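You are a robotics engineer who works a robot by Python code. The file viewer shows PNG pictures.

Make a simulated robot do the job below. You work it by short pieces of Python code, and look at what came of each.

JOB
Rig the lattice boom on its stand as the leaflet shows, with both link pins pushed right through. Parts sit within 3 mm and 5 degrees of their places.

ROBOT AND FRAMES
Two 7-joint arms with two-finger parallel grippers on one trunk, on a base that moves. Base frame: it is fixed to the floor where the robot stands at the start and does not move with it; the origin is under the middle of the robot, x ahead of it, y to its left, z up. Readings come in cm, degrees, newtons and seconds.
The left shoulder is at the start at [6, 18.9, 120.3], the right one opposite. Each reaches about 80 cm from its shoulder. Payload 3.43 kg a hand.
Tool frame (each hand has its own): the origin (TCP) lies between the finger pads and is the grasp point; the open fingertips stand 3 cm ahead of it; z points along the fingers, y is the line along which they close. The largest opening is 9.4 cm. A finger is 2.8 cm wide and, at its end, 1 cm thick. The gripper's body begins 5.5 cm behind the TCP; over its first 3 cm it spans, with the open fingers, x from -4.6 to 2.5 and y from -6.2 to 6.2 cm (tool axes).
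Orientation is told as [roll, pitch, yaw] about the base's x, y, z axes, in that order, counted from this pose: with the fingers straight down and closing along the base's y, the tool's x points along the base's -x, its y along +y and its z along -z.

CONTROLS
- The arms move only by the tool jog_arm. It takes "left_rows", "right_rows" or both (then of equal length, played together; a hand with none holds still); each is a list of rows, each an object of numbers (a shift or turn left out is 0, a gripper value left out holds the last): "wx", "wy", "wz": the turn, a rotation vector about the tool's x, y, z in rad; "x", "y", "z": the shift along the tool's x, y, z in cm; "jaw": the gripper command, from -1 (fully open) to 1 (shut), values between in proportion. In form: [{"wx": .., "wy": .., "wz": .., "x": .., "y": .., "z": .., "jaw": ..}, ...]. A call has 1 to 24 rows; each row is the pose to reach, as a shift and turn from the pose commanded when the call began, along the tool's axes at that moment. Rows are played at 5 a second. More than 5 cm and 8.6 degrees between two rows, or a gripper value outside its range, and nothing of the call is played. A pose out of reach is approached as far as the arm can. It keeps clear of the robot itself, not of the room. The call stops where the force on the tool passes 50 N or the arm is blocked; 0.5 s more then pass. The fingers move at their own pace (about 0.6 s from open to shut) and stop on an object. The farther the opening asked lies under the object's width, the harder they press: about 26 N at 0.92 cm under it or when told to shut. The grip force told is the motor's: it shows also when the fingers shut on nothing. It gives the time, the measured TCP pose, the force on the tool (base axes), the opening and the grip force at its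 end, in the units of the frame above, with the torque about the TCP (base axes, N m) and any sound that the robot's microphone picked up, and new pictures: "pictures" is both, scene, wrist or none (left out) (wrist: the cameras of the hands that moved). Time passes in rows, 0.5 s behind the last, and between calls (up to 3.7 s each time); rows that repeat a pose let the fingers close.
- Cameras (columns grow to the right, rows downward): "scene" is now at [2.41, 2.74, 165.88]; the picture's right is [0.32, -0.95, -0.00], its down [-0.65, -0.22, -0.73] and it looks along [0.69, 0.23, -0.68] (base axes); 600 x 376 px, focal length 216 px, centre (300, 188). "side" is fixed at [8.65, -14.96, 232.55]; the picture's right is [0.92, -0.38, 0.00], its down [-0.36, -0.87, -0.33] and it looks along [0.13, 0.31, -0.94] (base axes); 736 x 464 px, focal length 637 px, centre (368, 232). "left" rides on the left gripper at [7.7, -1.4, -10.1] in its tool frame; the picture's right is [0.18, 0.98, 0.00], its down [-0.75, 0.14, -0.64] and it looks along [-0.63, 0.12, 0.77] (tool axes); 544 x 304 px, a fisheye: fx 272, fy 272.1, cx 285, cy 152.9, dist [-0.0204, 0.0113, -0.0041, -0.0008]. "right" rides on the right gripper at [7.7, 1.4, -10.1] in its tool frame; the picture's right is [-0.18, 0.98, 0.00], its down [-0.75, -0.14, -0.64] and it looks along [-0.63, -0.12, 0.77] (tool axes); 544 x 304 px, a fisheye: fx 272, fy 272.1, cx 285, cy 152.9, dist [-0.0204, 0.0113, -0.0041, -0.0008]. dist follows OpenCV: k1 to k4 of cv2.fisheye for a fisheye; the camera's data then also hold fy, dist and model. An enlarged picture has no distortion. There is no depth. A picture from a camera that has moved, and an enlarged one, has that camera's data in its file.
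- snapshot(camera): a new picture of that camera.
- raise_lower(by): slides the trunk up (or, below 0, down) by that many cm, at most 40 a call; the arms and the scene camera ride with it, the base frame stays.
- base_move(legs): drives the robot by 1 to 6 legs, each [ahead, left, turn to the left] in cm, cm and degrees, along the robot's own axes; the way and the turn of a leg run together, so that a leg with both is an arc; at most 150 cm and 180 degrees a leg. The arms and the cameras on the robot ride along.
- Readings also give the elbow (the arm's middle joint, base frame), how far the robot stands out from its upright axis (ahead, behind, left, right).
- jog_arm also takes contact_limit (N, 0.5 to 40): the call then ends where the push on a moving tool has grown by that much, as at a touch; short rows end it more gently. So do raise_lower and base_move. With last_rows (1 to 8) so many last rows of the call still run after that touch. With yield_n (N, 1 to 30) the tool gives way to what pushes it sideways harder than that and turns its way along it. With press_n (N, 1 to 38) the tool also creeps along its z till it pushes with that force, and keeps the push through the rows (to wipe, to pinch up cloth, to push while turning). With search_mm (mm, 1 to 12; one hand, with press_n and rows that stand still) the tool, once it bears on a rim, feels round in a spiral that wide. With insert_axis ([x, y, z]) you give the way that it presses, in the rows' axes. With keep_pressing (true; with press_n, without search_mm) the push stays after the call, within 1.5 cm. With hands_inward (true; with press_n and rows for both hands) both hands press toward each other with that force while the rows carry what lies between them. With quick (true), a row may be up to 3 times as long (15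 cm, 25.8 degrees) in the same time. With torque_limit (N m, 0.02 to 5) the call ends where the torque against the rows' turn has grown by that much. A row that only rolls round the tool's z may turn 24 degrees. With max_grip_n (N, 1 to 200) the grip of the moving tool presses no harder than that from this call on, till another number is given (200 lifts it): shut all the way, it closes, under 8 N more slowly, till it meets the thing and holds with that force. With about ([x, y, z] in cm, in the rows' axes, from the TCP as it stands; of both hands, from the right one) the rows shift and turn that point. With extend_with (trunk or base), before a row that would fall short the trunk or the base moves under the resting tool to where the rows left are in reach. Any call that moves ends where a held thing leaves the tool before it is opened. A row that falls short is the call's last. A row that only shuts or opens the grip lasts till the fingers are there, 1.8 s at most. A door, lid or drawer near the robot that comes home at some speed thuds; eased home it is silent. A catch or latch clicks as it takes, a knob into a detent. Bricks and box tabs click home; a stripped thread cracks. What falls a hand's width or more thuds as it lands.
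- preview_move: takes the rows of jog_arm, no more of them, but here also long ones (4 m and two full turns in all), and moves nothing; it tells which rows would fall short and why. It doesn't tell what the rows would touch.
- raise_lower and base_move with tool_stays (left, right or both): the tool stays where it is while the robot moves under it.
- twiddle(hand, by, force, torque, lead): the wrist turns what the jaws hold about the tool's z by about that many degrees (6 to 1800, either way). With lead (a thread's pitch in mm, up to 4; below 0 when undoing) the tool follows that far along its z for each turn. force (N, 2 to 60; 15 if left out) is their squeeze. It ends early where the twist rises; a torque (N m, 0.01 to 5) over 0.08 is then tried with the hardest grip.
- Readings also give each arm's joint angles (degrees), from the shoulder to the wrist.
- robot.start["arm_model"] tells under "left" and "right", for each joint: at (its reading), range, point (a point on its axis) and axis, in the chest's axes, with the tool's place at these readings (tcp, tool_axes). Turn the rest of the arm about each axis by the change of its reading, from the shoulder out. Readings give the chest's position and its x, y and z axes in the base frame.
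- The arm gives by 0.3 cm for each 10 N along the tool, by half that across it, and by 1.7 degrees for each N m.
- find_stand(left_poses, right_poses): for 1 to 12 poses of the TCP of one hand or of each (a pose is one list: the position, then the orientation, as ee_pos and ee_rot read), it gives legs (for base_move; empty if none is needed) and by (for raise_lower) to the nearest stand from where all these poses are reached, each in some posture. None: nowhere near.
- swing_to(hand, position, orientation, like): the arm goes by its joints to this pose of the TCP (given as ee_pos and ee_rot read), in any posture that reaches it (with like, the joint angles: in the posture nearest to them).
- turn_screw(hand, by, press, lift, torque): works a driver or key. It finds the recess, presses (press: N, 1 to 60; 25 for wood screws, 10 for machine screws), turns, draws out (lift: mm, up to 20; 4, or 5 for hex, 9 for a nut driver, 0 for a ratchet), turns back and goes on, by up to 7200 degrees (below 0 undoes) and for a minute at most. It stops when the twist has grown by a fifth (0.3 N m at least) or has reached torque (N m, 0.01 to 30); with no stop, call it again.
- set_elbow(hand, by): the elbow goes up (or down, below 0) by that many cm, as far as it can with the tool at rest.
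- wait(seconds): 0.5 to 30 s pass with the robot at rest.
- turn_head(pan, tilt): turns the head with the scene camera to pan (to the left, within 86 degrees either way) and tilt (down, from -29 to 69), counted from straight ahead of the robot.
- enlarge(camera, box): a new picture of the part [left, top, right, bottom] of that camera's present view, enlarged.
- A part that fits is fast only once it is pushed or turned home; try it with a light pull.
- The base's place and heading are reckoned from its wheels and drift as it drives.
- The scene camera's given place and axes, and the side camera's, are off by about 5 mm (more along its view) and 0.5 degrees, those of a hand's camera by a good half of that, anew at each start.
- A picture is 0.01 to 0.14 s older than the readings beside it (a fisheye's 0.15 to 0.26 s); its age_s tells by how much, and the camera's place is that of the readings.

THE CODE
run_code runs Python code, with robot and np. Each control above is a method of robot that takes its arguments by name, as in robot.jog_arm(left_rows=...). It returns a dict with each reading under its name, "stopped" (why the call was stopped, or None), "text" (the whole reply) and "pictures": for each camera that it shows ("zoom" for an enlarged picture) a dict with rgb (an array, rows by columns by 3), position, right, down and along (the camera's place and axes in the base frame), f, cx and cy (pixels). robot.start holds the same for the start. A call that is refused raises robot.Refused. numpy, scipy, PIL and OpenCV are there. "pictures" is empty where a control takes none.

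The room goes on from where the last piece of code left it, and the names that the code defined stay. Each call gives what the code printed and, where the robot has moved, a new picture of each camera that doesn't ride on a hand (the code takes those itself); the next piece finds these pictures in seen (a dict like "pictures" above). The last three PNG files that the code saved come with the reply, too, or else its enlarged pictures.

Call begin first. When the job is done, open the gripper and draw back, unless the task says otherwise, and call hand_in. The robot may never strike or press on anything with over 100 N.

Request:
begin()

```text
The code runs in /workdir/runs/start0.
clock: 0.0
left_ee_pos: [51.44, 17.51, 96.39]
left_ee_rot: [0.0, 0.1, 0.0]
left_contact_force: [0.5, 0.5, -0.4]
left_wrist_torque: [0.0, -0.01, -0.01]
left_opening: 9.42
left_grip_force: 0.1
left_joint angles: [-1.9, 46.8, 9.4, 88.5, 0.0, 35.3, 1.9]
left_elbow: [32.65, 18.23, 136.85]
right_ee_pos: [33.44, -10.51, 96.38]
right_ee_rot: [0.1, 0.1, 0.0]
right_contact_force: [0.7, 0.5, 0.8]
right_wrist_torque: [-0.01, 0.01, 0.03]
right_opening: 9.4
right_grip_force: 0.1
right_joint angles: [-17.2, 20.7, 28.8, 119.5, -0.1, 10.9, 17.2]
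right_elbow: [25.25, -13.0, 142.68]
trunk travel left (down, up): [-77.5, 21.5]
robot x, y, heading: [-0.1, -0.18, -0.1]
stands out: [55.9, 23.0, 25.7, 27.1]
chest position: [0.28, -0.04, 120.32]
chest axes: [[1.0, 0.0, -0.0019], [0.0, 1.0, -0.0002], [0.0019, 0.0002, 1.0]]
head pan, tilt: [18.4, 43.1]
at 0 s; pictures: scene, side
```

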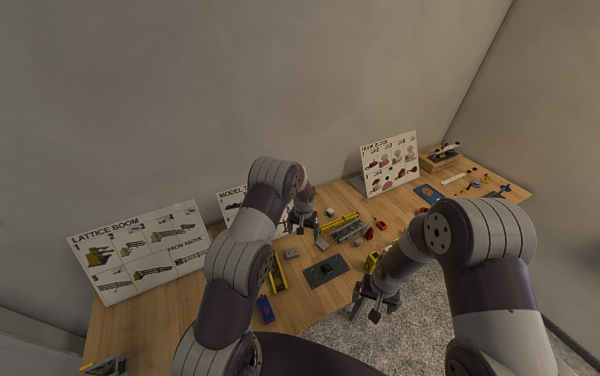

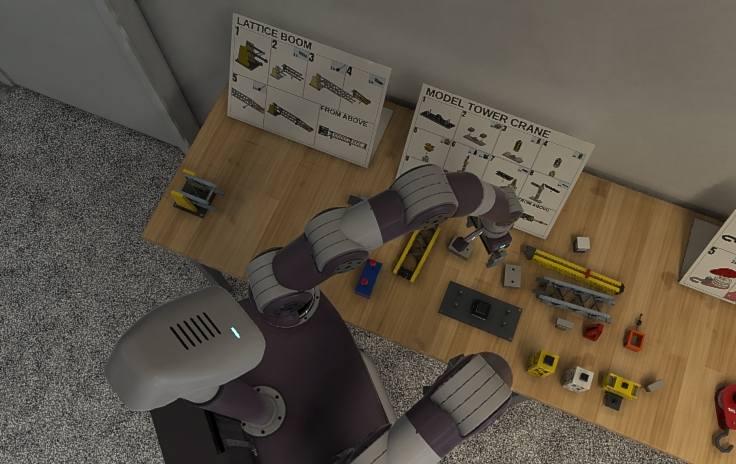

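```python
import numpy as np, cv2
from PIL import Image
print(robot.start.keys())
print(robot.start["arm_model"])
r=robot.enlarge(camera="side", box=[220,5,400,175])
print(r['text'])
r=robot.enlarge(camera="scene", box=[60,190,220,310])
r=robot.enlarge(camera="side", box=[150,150,250,230])
```

```text
dict_keys(['stopped', 'text', 'clock', 'left_ee_pos', 'left_ee_rot', 'left_contact_force', 'left_wrist_torque', 'left_opening', 'left_grip_force', 'left_joint angles', 'left_elbow', 'right_ee_pos', 'right_ee_rot', 'right_contact_force', 'right_wrist_torque', 'right_opening', 'right_grip_force', 'right_joint angles', 'right_elbow', 'trunk travel left (down, up)', 'robot x, y, heading', 'stands out', 'chest position', 'chest axes', 'head pan, tilt', 'pictures', 'arm_model'])
{'left': {'at': [-1.93, 46.79, 9.41, 88.49, -0.02, 35.25, 1.94], 'range': [[-129.0, 129.0], [-18.0, 155.0], [-26.0, 95.0], [2.0, 147.0], [-164.0, 164.0], [-115.0, 55.0], [-172.0, 172.0]], 'point': [[5.79, 18.86, -9.94], [5.77, 18.85, 0.06], [17.32, 18.46, 10.95], [32.42, 17.95, 16.92], [40.26, 17.69, 11.88], [50.91, 17.34, -3.11], [50.93, 17.34, -10.11]], 'axis': [[-0.0019, -0.0002, 1.0], [0.0336, 0.9994, 0.0003], [0.0336, 0.9994, 0.0003], [0.0336, 0.9994, 0.0003], [-0.5791, 0.0192, 0.8151], [0.0339, 0.9994, 0.0005], [-0.0027, -0.0004, 1.0]], 'slides': [False, False, False, False, False, False, False], 'tcp': [50.97, 17.35, -23.61], 'tool_axes': [[-1.0, 0.0, -0.0027], [0.0, 1.0, 0.0004], [0.0027, 0.0004, -1.0]]}, 'right': {'at': [-17.17, 20.72, 28.79, 119.55, -0.07, 10.9, 17.23], 'range': [[-129.0, 129.0], [-18.0, 155.0], [-26.0, 95.0], [2.0, 147.0], [-164.0, 164.0], [-115.0, 55.0], [-172.0, 172.0]], 'point': [[5.79, -18.91, -9.95], [5.77, -18.91, 0.05], [11.11, -17.26, 14.91], [24.78, -13.03, 22.61], [29.62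, -11.54, 14.78], [32.99, -10.5, -3.27], [33.01, -10.5, -10.27]], 'axis': [[0.0019, 0.0002, -1.0], [-0.2953, 0.9554, -0.0003], [-0.2953, 0.9554, -0.0003], [-0.2953, 0.9554, -0.0003], [0.1834, 0.0563, -0.9814], [-0.2964, 0.9551, -0.0006], [0.0028, 0.0003, -1.0]], 'slides': [False, False, False, False, False, False, False], 'tcp': [33.05, -10.49, -23.77], 'tool_axes': [[-1.0, -0.0001, -0.0028], [-0.0001, 1.0, 0.0003], [0.0028, 0.0003, -1.0]]}}
2.73 times; it has an f, cx and cy of its own
at 0 s; pictures: 002_zoom.png, 003_zoom.png, 004_zoom.png
```

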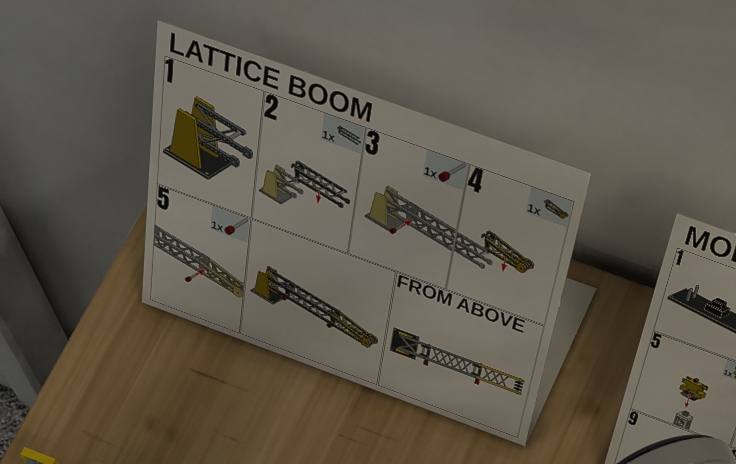

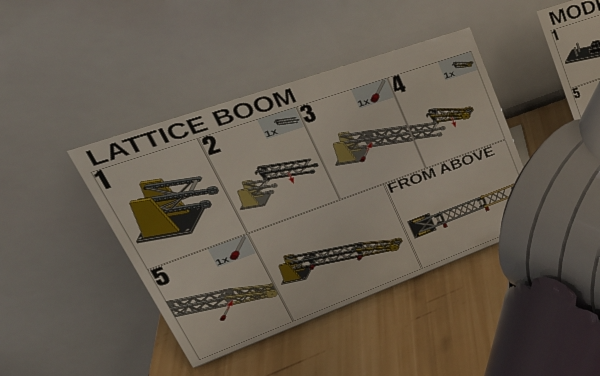

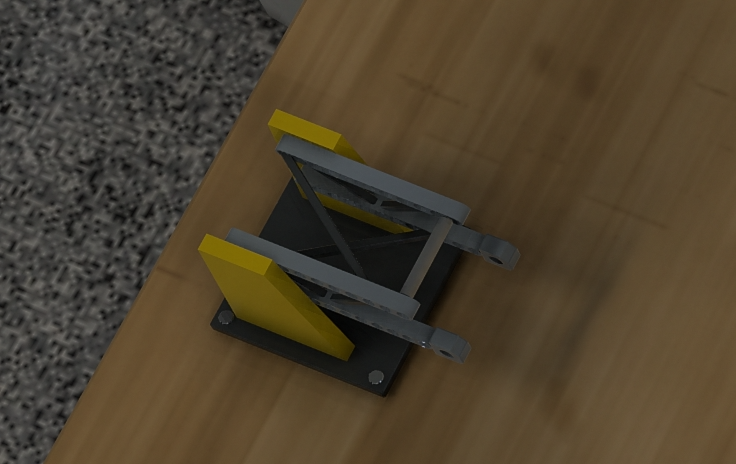

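```python
r=robot.enlarge(camera="side", box=[228,20,328,85])
r=robot.enlarge(camera="side", box=[300,45,400,115])
r=robot.enlarge(camera="side", box=[228,70,328,150])
```

```text
at 0 s; pictures: 005_zoom.png, 006_zoom.png, 007_zoom.png
```

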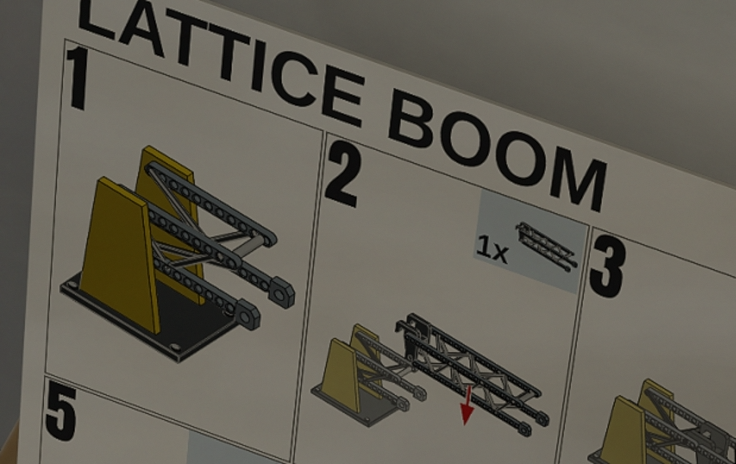

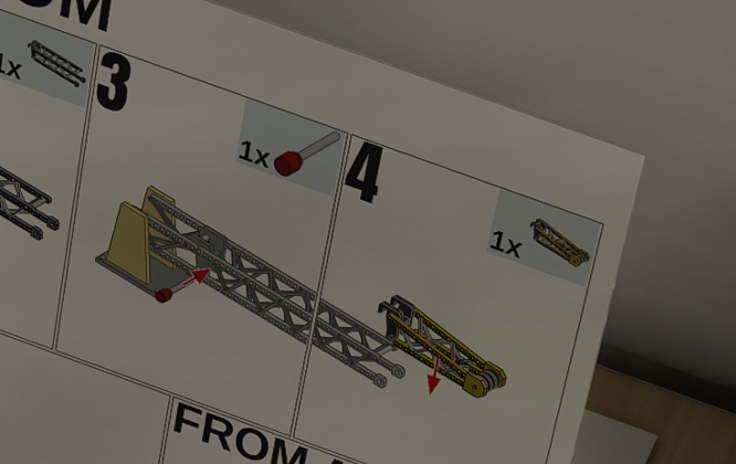

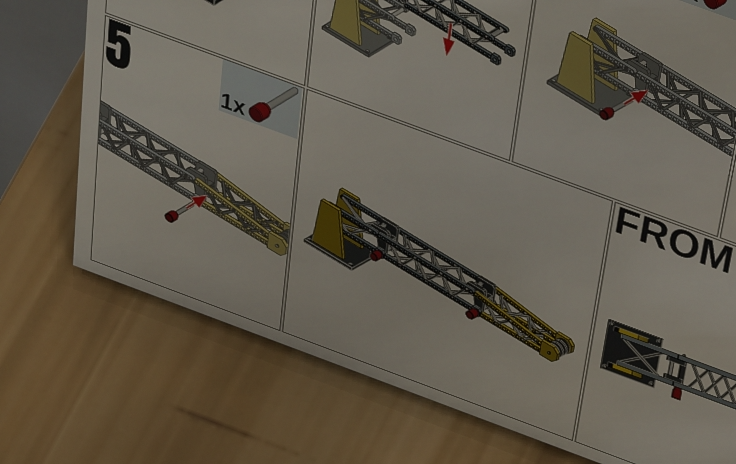

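```python
r=robot.enlarge(camera="side", box=[290,90,390,170])
r=robot.enlarge(camera="side", box=[330,185,480,310])
r=robot.enlarge(camera="side", box=[490,220,680,420])
```

```text
at 0 s; pictures: 008_zoom.png, 009_zoom.png, 010_zoom.png
```

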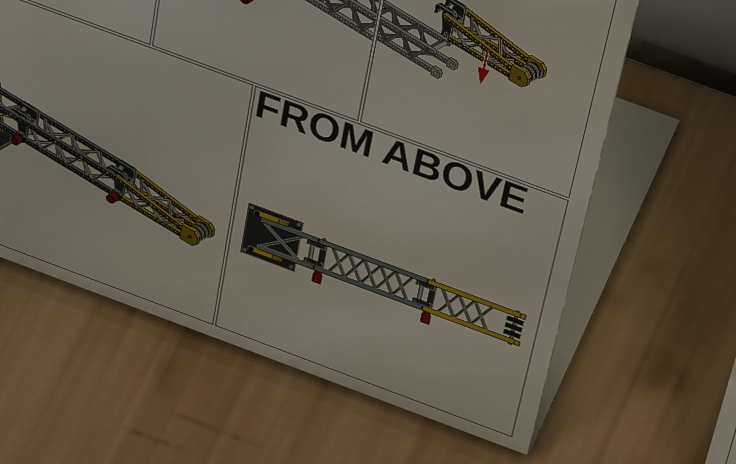

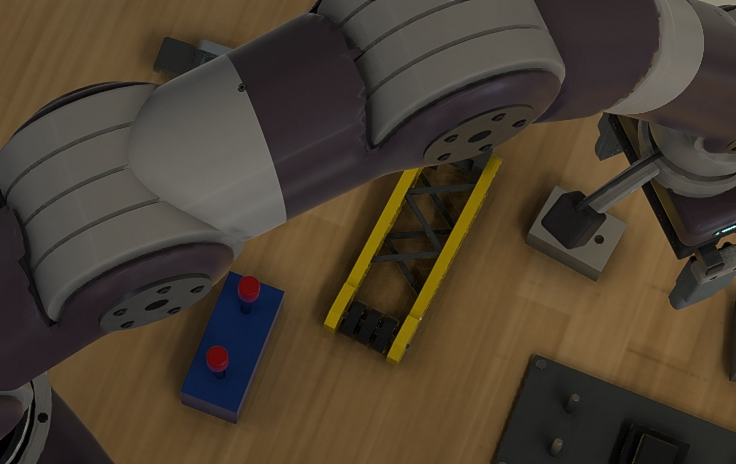

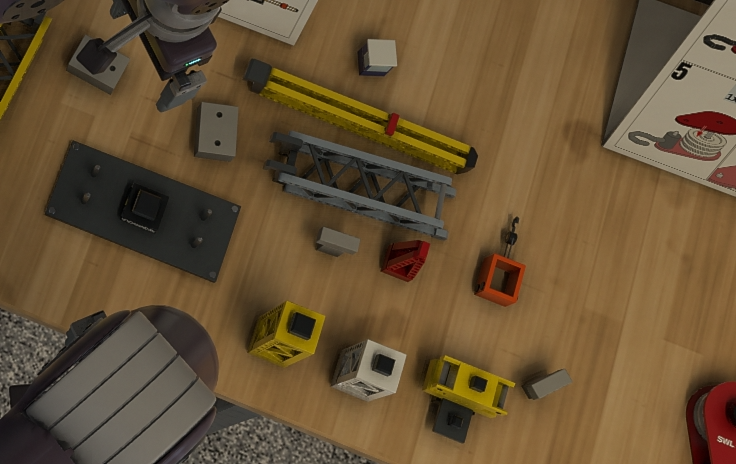

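```python
from scipy.spatial.transform import Rotation as Rot
np.set_printoptions(precision=2, suppress=True, linewidth=150)
S=robot.start['pictures']
print({k:[kk for kk in v.keys()] for k,v in S.items()})
def ray(p,u,v):
    if p.get('model','')=='fisheye' or ('dist' in p and p['dist'] is not None and np.any(p['dist'])):
        K=np.array([[p['f'],0,p['cx']],[0,p.get('fy',p['f']),p['cy']],[0,0,1.]])
        xy=cv2.fisheye.undistortPoints(np.array([[[u,v]]],float),K,np.array(p['dist'],float))[0,0]
    else:
        xy=[(u-p['cx'])/p['f'],(v-p['cy'])/p.get('fy',p['f'])]
    d=np.array(p['right'])*xy[0]+np.array(p['down'])*xy[1]+np.array(p['along'])
    return np.array(p['position'],float), d/np.linalg.norm(d)
def onz(p,u,v,z):
    o,d=ray(p,u,v); return o+d*(z-o[2])/d[2]
def onplane(p,u,v,n,p0):
    o,d=ray(p,u,v); n=np.array(n,float); return o+d*((np.array(p0)-o)@n)/(d@n)
def tri(obs):
    A=np.zeros((3,3));b=np.zeros(3);R=[]
    for p,u,v in obs:
        o,d=ray(p,u,v);M=np.eye(3)-np.outer(d,d);A+=M;b+=M@o;R.append((o,M))
    x=np.linalg.solve(A,b)
    return x,[round(float(np.linalg.norm(M@(x-o))),3) for o,M in R]
def proj(p,X):
    X=np.atleast_2d(np.array(X,float))-np.array(p['position'])
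    c=np.stack([X@np.array(p['right']),X@np.array(p['down']),X@np.array(p['along'])],1)
    if 'dist' in p and p['dist'] is not None and np.any(p['dist']):
        K=np.array([[p['f'],0,p['cx']],[0,p.get('fy',p['f']),p['cy']],[0,0,1.]])
        return cv2.fisheye.projectPoints(c[None],np.zeros(3),np.zeros(3),K,np.array(p['dist'],float))[0][0]
    return np.stack([p['cx']+p['f']*c[:,0]/c[:,2],p['cy']+p.get('fy',p['f'])*c[:,1]/c[:,2]],1)
print(tri([(S['side'],439,313),(S['scene'],311,289)]))
print(tri([(S['side'],512,341),(S['scene'],349,269)]))
print(tri([(S['side'],368,168),(S['scene'],213,273)]))
print(tri([(S['side'],226,115),(S['scene'],106,307)]))
for n,(u,v) in dict(stand=(190,205),pins=(368,280),head=(415,255),mid=(575,300),c=(143,236),e=(520,395),c2=(225,90)).items():
    print(n,onz(S['side'],u,v,75))
print(S['side']['position'],S['side']['right'])
```

```text
{'scene': ['position', 'right', 'down', 'along', 'f', 'cx', 'cy', 'age_s', 'rgb'], 'right': ['position', 'right', 'down', 'along', 'f', 'cx', 'cy', 'fy', 'dist', 'model', 'age_s', 'rgb'], 'left': ['position', 'right', 'down', 'along', 'f', 'cx', 'cy', 'fy', 'dist', 'model', 'age_s', 'rgb'], 'side': ['position', 'right', 'down', 'along', 'f', 'cx', 'cy', 'age_s', 'rgb']}
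(array([38.38,  9.99, 74.59]), [0.015, 0.015])
(array([52.17, -3.43, 74.27]), [0.119, 0.119])
(array([42.78, 69.69, 40.77]), [1.164, 1.164])
(array([ 6.7 , 85.97, 72.1 ]), [0.014, 0.014])
stand [-10.71  61.94  75.  ]
pins [25.14 24.68 75.  ]
head [38.94 26.19 75.  ]
mid [71.44 -0.22 75.  ]
c [-24.67  58.28  75.  ]
e [ 47.91 -15.73  75.  ]
c2 [ 9.   91.96 75.  ]
[  8.65 -14.96 232.55] [ 0.92 -0.38  0.  ]
at 0 s; pictures: none, as the robot has not moved
```

```python
def save(p,name,scale=1):
    im=Image.fromarray(np.array(p['rgb'],dtype=np.uint8))
    if scale!=1: im=im.resize((int(im.width*scale),int(im.height*scale)),Image.LANCZOS)
    im.save(name)
z=robot.enlarge(camera="side", box=[100,200,560,464])['pictures']['zoom']
save(z,'a.png')
save(S['left'],'l.png',2);save(S['right'],'r.png',2)
```

```text
at 0 s; pictures: a.png, l.png, r.png
```

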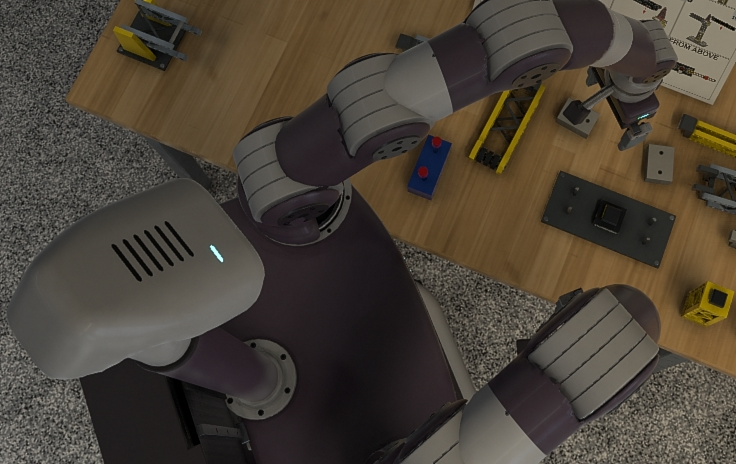

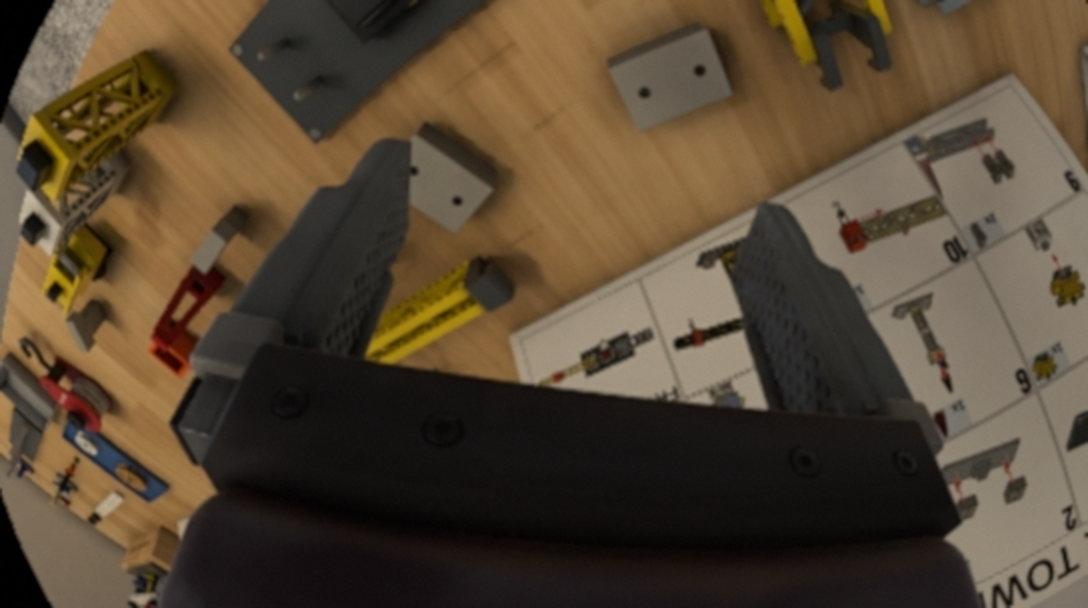

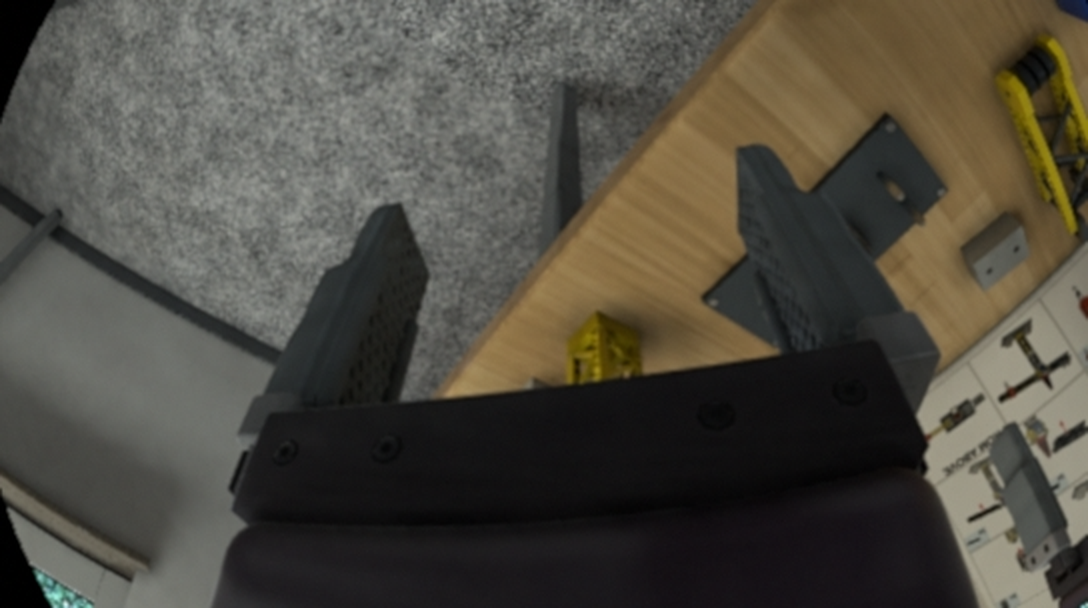

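```python
print(tri([(S['side'],233,13),(S['scene'],65,237)]))
print(tri([(S['side'],392,66),(S['scene'],194,199)]))
print(tri([(S['side'],423,83),(S['scene'],216,194)]))
for n,(u,v) in dict(c=(143,236),e=(520,395),e2=(690,464),c2=(225,90)).items():
    print(n,onz(S['side'],u,v,73.5))
r=robot.raise_lower(by=15)
print(r['text'])
r=robot.turn_head(pan=80,tilt=55); save(r['pictures']['scene'],'a.png',2)
r=robot.turn_head(pan=-80,tilt=55); save(r['pictures']['scene'],'b.png',2)
r=robot.turn_head(pan=0,tilt=60)
```

```text
(array([ 17.54,  93.68, 102.2 ]), [0.131, 0.131])
(array([48.86, 66.17, 99.22]), [0.122, 0.122])
(array([ 53.51,  58.13, 100.39]), [0.211, 0.211])
c [-24.98  58.98  73.5 ]
e [ 48.29 -15.74  73.5 ]
e2 [ 77.89 -45.1   73.5 ]
c2 [ 9.01 92.98 73.5 ]
clock: 2.4
left_ee_pos: [51.39, 17.43, 111.31]
left_ee_rot: [0.0, 0.2, 0.0]
left_contact_force: [-0.3, 0.0, 0.7]
left_wrist_torque: [-0.02, 0.0, 0.01]
left_opening: 9.42
left_grip_force: 0.1
left_joint angles: [-1.9, 46.9, 9.2, 88.5, 0.0, 35.4, 1.9]
left_elbow: [32.62, 18.02, 152.12]
right_ee_pos: [33.52, -10.44, 111.21]
right_ee_rot: [0.1, 0.1, 0.0]
right_contact_force: [-0.9, -1.1, 1.1]
right_wrist_torque: [0.0, 0.02, 0.03]
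right_opening: 9.4
right_grip_force: 0.0
right_joint angles: [-17.2, 20.9, 28.3, 119.8, 0.0, 11.0, 17.2]
right_elbow: [24.72, -12.78, 157.69]
trunk travel left (down, up): [-92.5, 6.5]
robot x, y, heading: [-0.1, -0.18, -0.1]
stands out: [56.0, 23.0, 25.7, 27.0]
chest position: [0.27, 0.06, 135.15]
chest axes: [[1.0, 0.0, -0.0022], [0.0, 1.0, -0.0003], [0.0022, 0.0003, 1.0]]
head pan, tilt: [18.4, 43.1]
at 9 s; pictures: scene, side, a.png, b.png
```

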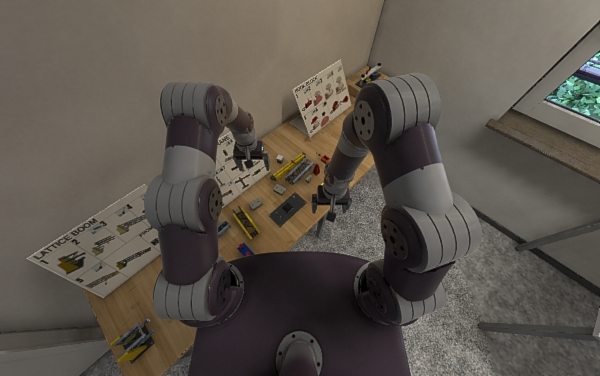

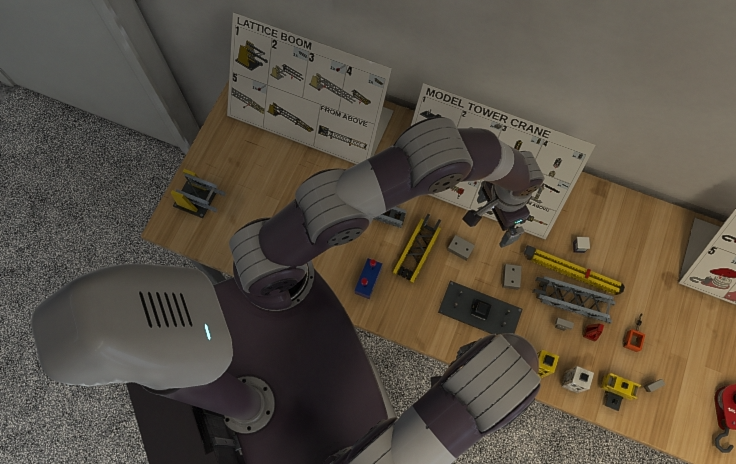

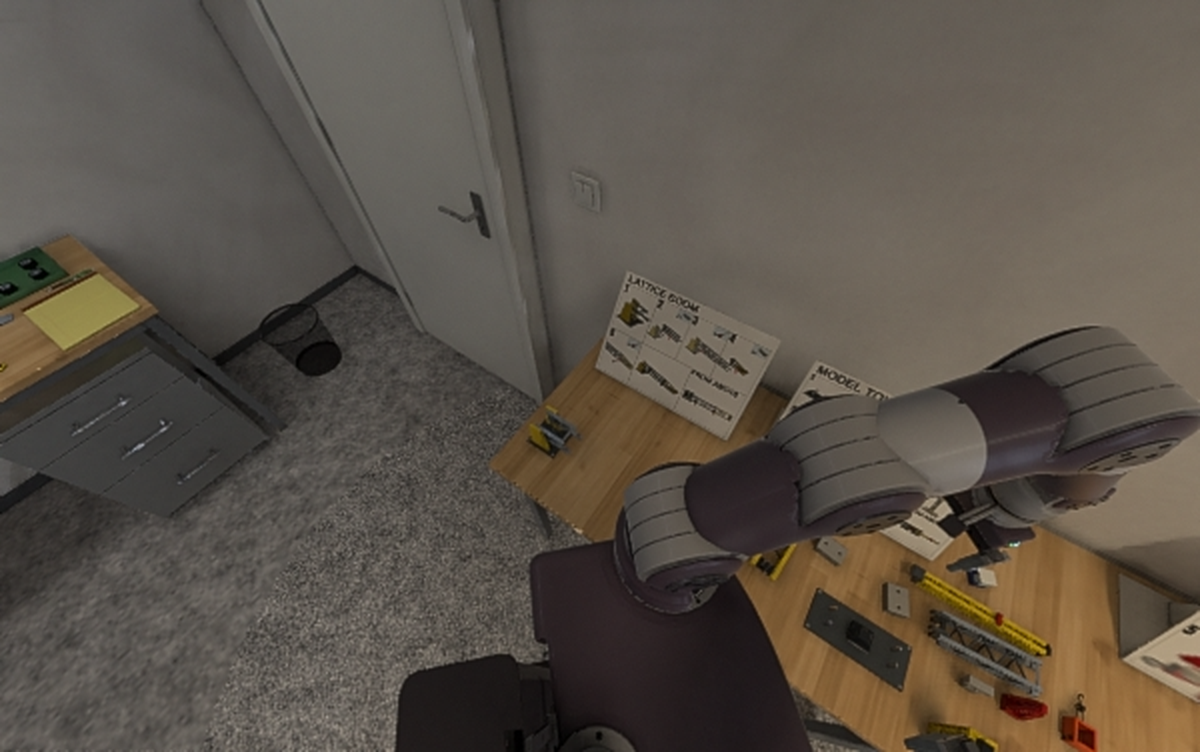

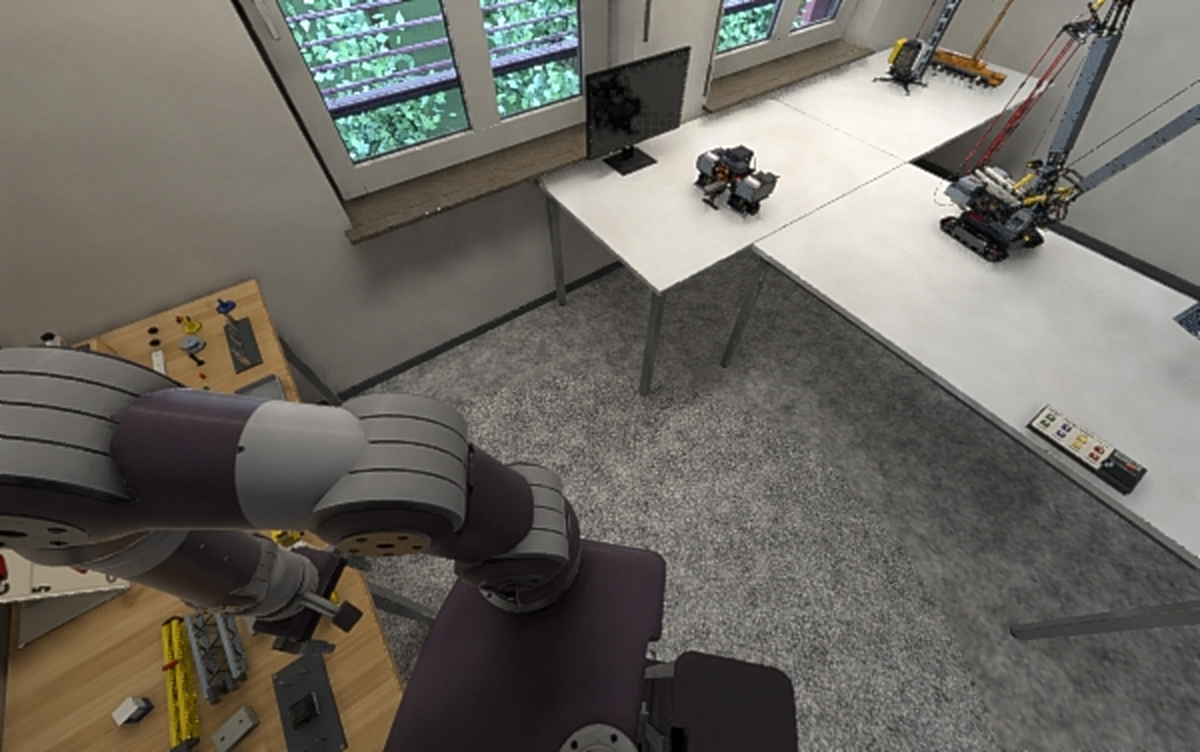

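```python
r=robot.base_move(legs=[[-16,-16,0],[0,0,44.5]])
print(r['text'])
```

```text
clock: 12.9
left_ee_pos: [7.06, 32.8, 111.34]
left_ee_rot: [-0.1, 0.1, 46.0]
left_contact_force: [0.1, -0.1, -0.6]
left_wrist_torque: [-0.03, 0.03, -0.01]
left_opening: 9.42
left_grip_force: 0.0
left_joint angles: [-1.9, 46.7, 9.3, 88.6, 0.0, 35.4, 1.9]
left_elbow: [-6.46, 19.73, 152.13]
right_ee_pos: [14.59, 0.42, 111.25]
right_ee_rot: [0.0, 0.1, 45.9]
right_contact_force: [0.8, 0.5, -1.0]
right_wrist_torque: [0.04, -0.03, 0.0]
right_opening: 9.4
right_grip_force: 0.1
right_joint angles: [-17.2, 20.9, 28.3, 119.9, -0.1, 11.1, 17.2]
right_elbow: [10.68, -7.15, 157.76]
trunk travel left (down, up): [-92.4, 6.6]
robot x, y, heading: [-16.33, -16.43, 45.8]
stands out: [56.0, 25.9, 25.6, 27.1]
chest position: [-15.88, -16.11, 135.18]
chest axes: [[0.6952, 0.7188, -0.0019], [-0.7188, 0.6952, 0.0], [0.0014, 0.0014, 1.0]]
head pan, tilt: [0.0, 60.0]
at 13 s; pictures: scene, side
```

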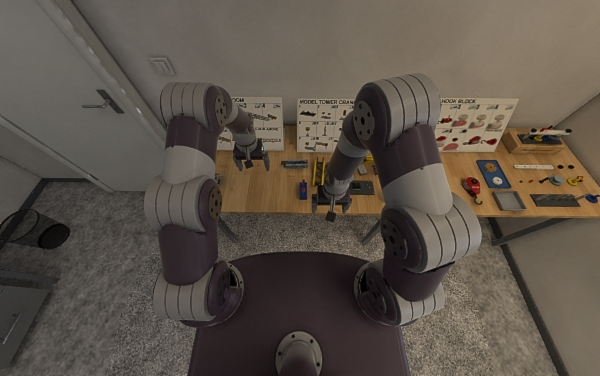

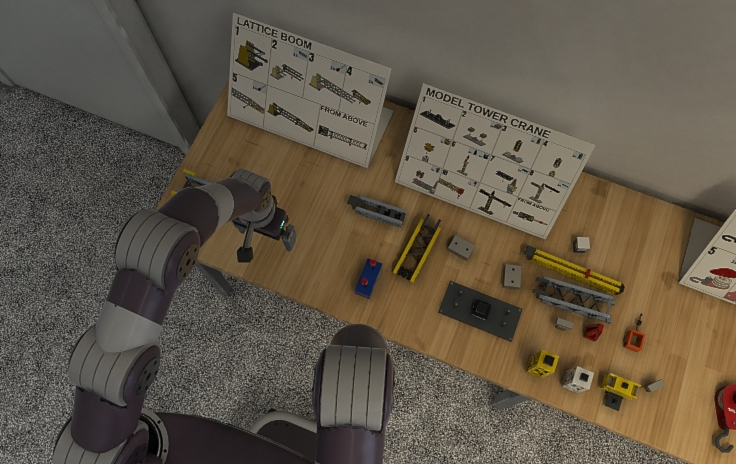

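```python
z1=robot.enlarge(camera="side", box=[335,175,455,295])['pictures']['zoom']
z2=robot.enlarge(camera="side", box=[520,255,630,335])['pictures']['zoom']
z3=robot.enlarge(camera="side", box=[390,80,600,240])['pictures']['zoom']
```

```text
at 13 s; pictures: 019_zoom.png, 020_zoom.png, 021_zoom.png
```

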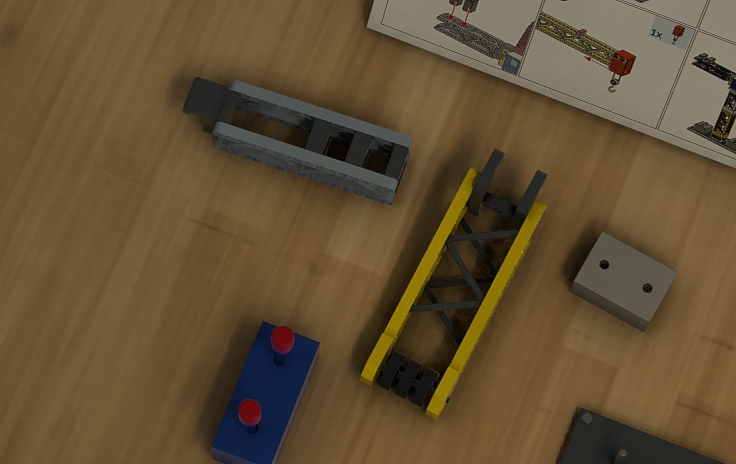

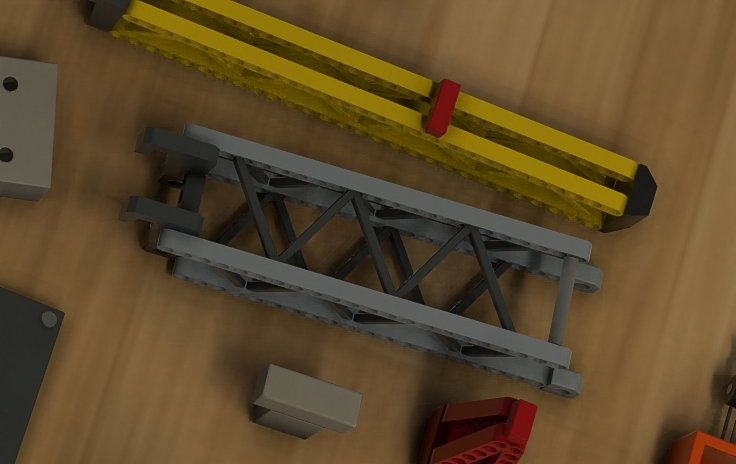

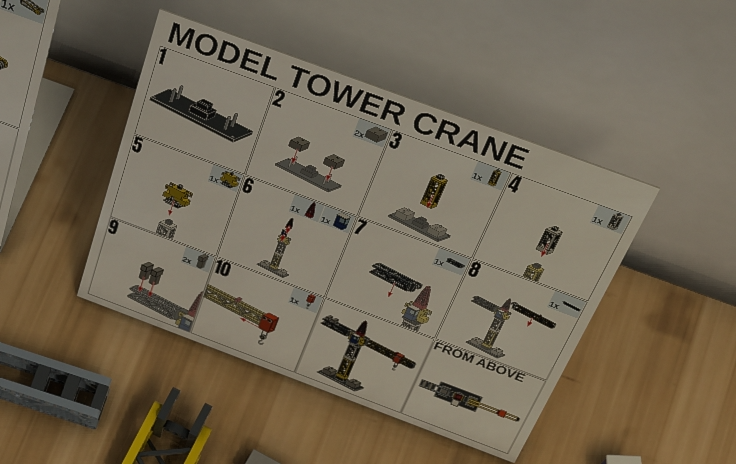

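```python
A=Rot.from_euler('z',45,degrees=True).as_matrix()   # W -> base
R0=np.diag([-1.,1,-1])
ST=dict(r)
def upd(r):
    global ST
    if 'left_ee_pos' in r: ST=dict(r)
    if r.get('stopped'): print('STOPPED:',r['stopped'])
    for l in r['text'].split('\n'):
        k=l.split(':')[0]
        if k not in ST and not l.startswith('at ') and l.strip(): print('  >',l)
    return r
def eul(rpy): return Rot.from_euler('xyz',rpy,degrees=True).as_matrix()@R0
def toeul(R): return Rot.from_matrix(R@R0.T).as_euler('xyz',degrees=True)
def pose(h): return A.T@np.array(ST[h+'_ee_pos']), A.T@eul(ST[h+'_ee_rot'])
def force(h): return A.T@np.array(ST[h+'_contact_force'])
def torque(h): return A.T@np.array(ST[h+'_wrist_torque'])
def base_pose(p,R): return [float(v) for v in A@np.array(p,float)],[float(v) for v in toeul(A@R)]
def W(p):
    q=dict(p)
    for k in ('position','right','down','along'): q[k]=A.T@np.array(p[k],float)
    return q
def show(hs=('left','right')):
    if isinstance(hs,str): hs=[hs]
    for h in hs:
        p,R=pose(h); print(h,'p',p,'rpy',toeul(R),'F',force(h),'T',torque(h),'open',ST[h+'_opening'],'grip',ST[h+'_grip_force'],'\n    q',ST[h+'_joint angles'],'elbow',A.T@np.array(ST[h+'_elbow']))
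    x,y,hd=ST['robot x, y, heading']; print('robot',(A.T@np.array([x,y,0]))[:2],round(hd-45,2),'chest z',ST['chest position'][2],'t',ST['clock'])
def rows_to(p0,Rc,p1,R1,step=3.5,astep=7,n=None,jaw=None):
    d=Rc.T@(np.array(p1,float)-p0); w=Rot.from_matrix(Rc.T@R1).as_rotvec()
    if n is None: n=max(1,int(np.ceil(np.linalg.norm(d)/step)),int(np.ceil(np.degrees(np.linalg.norm(w))/astep)))
    rows=[]
    for i in range(1,n+1):
        s=i/n; row=dict(zip(('x','y','z','wx','wy','wz'),[float(v) for v in list(d*s)+list(w*s)]))
        if jaw is not None: row['jaw']=float(jaw)
        rows.append(row)
    return rows
def goto(h,p1=None,R1=None,step=3.5,astep=7,jaw=None,**kw):
    while True:
        p0,Rc=pose(h)
        if p1 is None: p1=p0
        if R1 is None: R1=Rc
        rows=rows_to(p0,Rc,p1,R1,step,astep,jaw=jaw)
        r=upd(robot.jog_arm(**{h+'_rows':rows[:24]},**kw))
        if len(rows)<=24 or r['stopped']: return r
def rel(h,d=(0,0,0),w=(0,0,0),step=3.5,astep=7,hold=0,**kw):
    p0,Rc=pose(h)
    rows=rows_to(p0,Rc,p0+np.array(d,float),Rot.from_rotvec(np.radians(w)).as_matrix()@Rc,step,astep)
    rows+= [rows[-1]]*hold
    return upd(robot.jog_arm(**{h+'_rows':rows},**kw))
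def prev(h,p1,R1):
    p0,Rc=pose(h); r=robot.preview_move(**{h+'_rows':rows_to(p0,Rc,p1,R1,n=12)}); print(r['text'])
def jawv(w): return float(np.clip(1-2*w/9.4,-1,1))
def grip(h,w,n=1,**kw): return upd(robot.jog_arm(**{h+'_rows':[{'jaw':jawv(w)}]*n},**kw))
def snap(c): return W(robot.snapshot(camera=c)['pictures'][c])
def zoom(c,box): return W(robot.enlarge(camera=c,box=[int(round(v)) for v in box])['pictures']['zoom'])
def zoomat(c,X,half=45):
    p=snap(c); u,v=proj(p,X)[0]; H,Wd=np.array(p['rgb']).shape[:2]
    hw=half; hh=half*H/Wd
    u=np.clip(u,hw,Wd-hw); v=np.clip(v,hh,H-hh)
    return zoom(c,[u-hw,v-hh,u+hw,v+hh])
def drive(legs,**kw): return upd(robot.base_move(legs=legs,**kw))
show()
r=drive([[0,32,-0.8]]); show()
```

```text
left p [ 28.19  18.2  111.34] rpy [-0.1  0.1  1. ] F [-0.   -0.14 -0.6 ] T [ 0.    0.04 -0.01] open 9.42 grip 0.0 
    q [-1.9, 46.7, 9.3, 88.6, 0.0, 35.4, 1.9] elbow [  9.38  18.52 152.13]
right p [ 10.61 -10.02 111.25] rpy [0.  0.1 0.9] F [ 0.92 -0.21 -1.  ] T [ 0.01 -0.05  0.  ] open 9.4 grip 0.1 
    q [-17.2, 20.9, 28.3, 119.9, -0.1, 11.1, 17.2] elbow [  2.5  -12.61 157.76]
robot [-23.16  -0.07] 0.8 chest z 135.18 t 12.9
left p [ 28.33  48.44 111.44] rpy [ 0.1  0.  -0.1] F [-0.71  0.71 -0.7 ] T [ 0.03 -0.03  0.02] open 9.42 grip 0.1 
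    q [-2.0, 46.7, 9.3, 88.6, 0.0, 35.4, 1.9] elbow [  9.66  49.46 151.95]
right p [ 10.41  20.62 111.32] rpy [ 0.1  0.1 -0.1] F [ 0.21  0.64 -0.2 ] T [-0.02  0.01 -0.01] open 9.4 grip 0.0 
    q [-17.1, 20.8, 28.3, 119.9, -0.1, 11.0, 17.2] elbow [  2.01  18.4  157.66]
robot [-23.44  31.64] -0.3 chest z 135.01 t 15.2
at 15 s; pictures: scene, side
```

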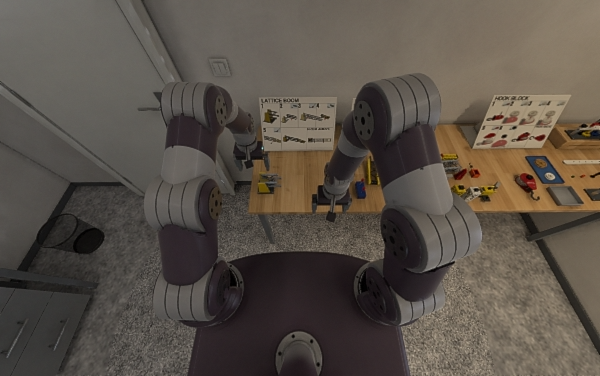

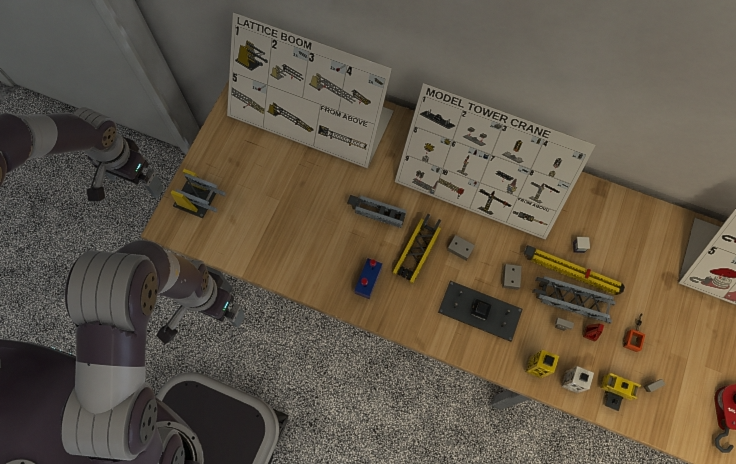

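```python
r=upd(robot.raise_lower(by=-10))
goto('left',[38,47,96],eul([0,0,0])); show('left')
V={}
V['s1']=snap('left'); save(V['s1'],'a.png',2)
V['s1z']=zoomat('left',[36,48,79],90); save(V['s1z'],'b.png',2)
```

```text
left p [38.07 47.05 95.97] rpy [ 0.   0.  -0.1] F [-0.35 -0.21 -0.8 ] T [-0.02  0.02  0.01] open 9.42 grip 0.1 
    q [-3.3, 74.0, -0.1, 54.1, 0.0, 52.0, 3.3] elbow [ 14.5   48.18 130.48]
robot [-23.44  31.63] -0.3 chest z 125.07 t 19.0
at 19 s; pictures: scene, side, a.png, b.png
```

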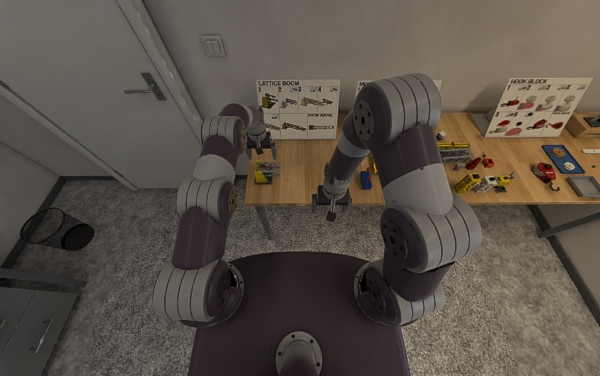

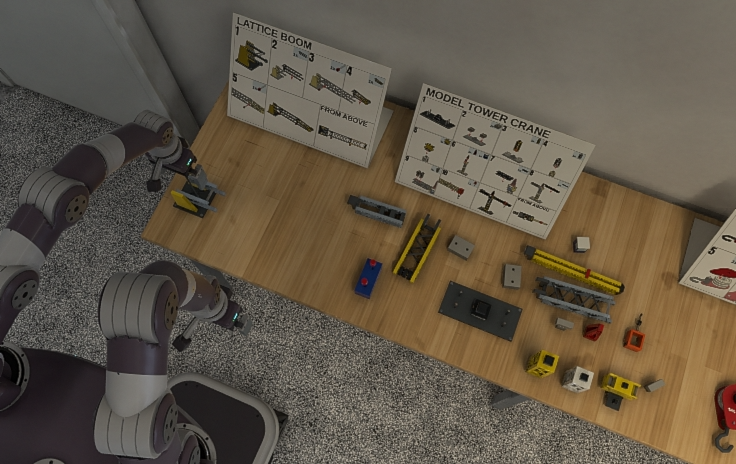

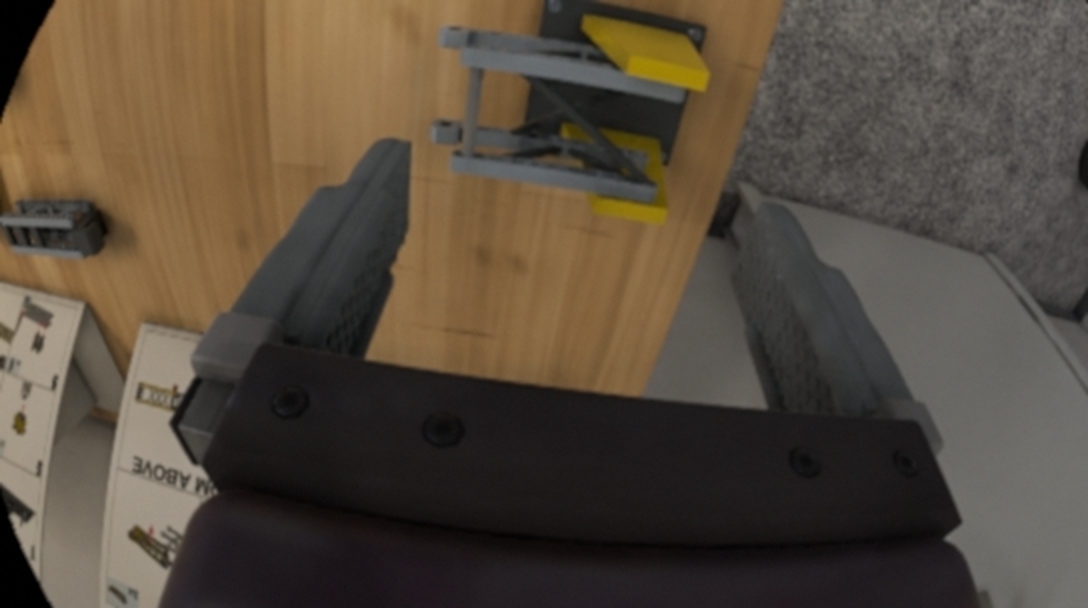

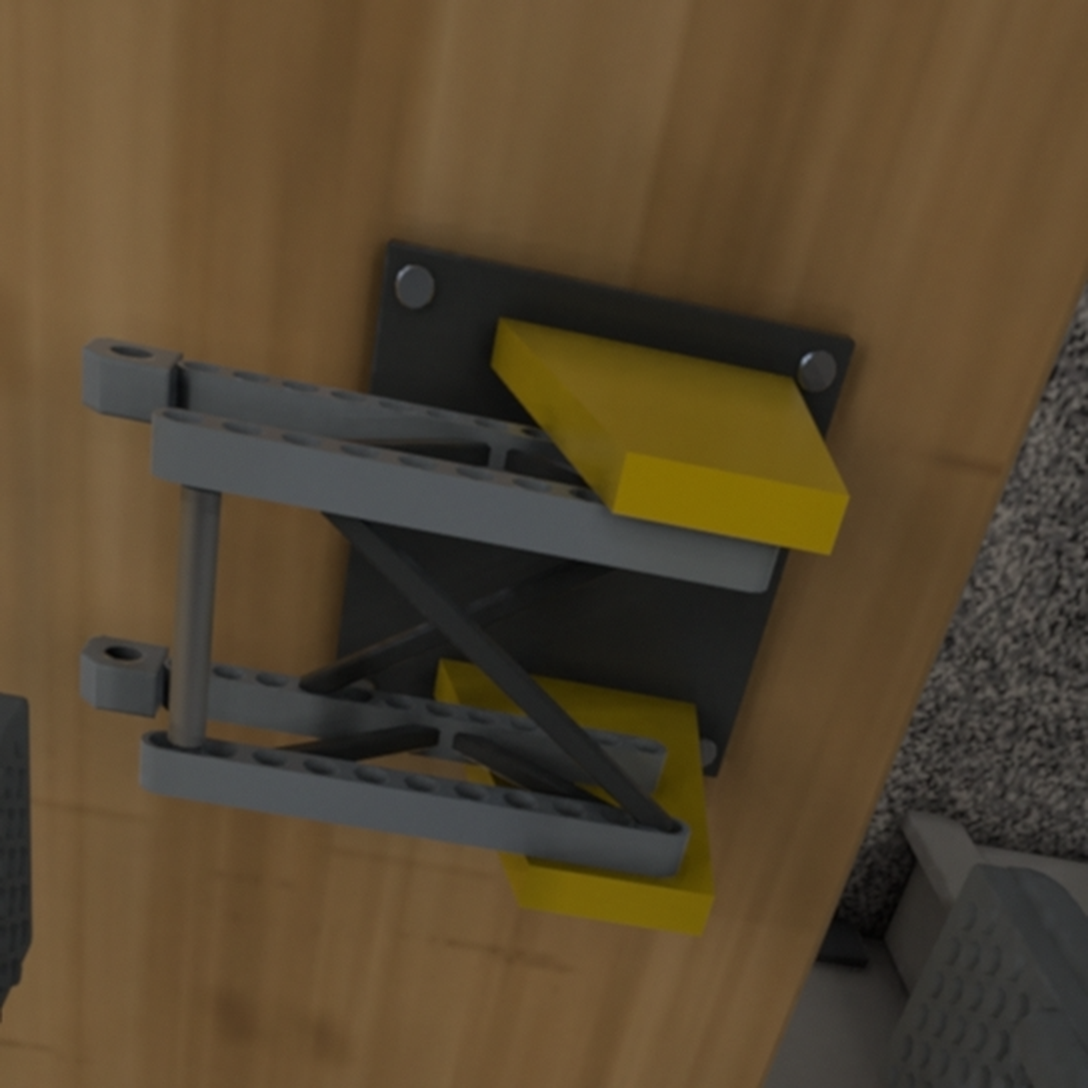

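```python
goto('left',[24,47,96],eul([0,-20,0]))
V['s2z']=zoomat('left',[36,48,82],70); save(V['s2z'],'a.png',2)
goto('left',[24,46,86],eul([0,-45,0])); show('left')
V['s3']=snap('left'); save(V['s3'],'b.png',2)
V['s3z']=zoomat('left',[36,48,80],90); save(V['s3z'],'c.png',2)
```

```text
left p [24.54 46.05 86.62] rpy [  2.6 -42.3  -1.7] F [ 0.42 -0.14  0.2 ] T [-0.02  0.01 -0.01] open 9.42 grip 0.1 
    q [-9.8, 27.2, 94.9, 45.8, -164.1, 30.8, 172.4] elbow [  1.33  46.65 127.49]
robot [-23.44  31.63] -0.3 chest z 124.77 t 24.3
at 24 s; pictures: scene, side, a.png, b.png, c.png
```

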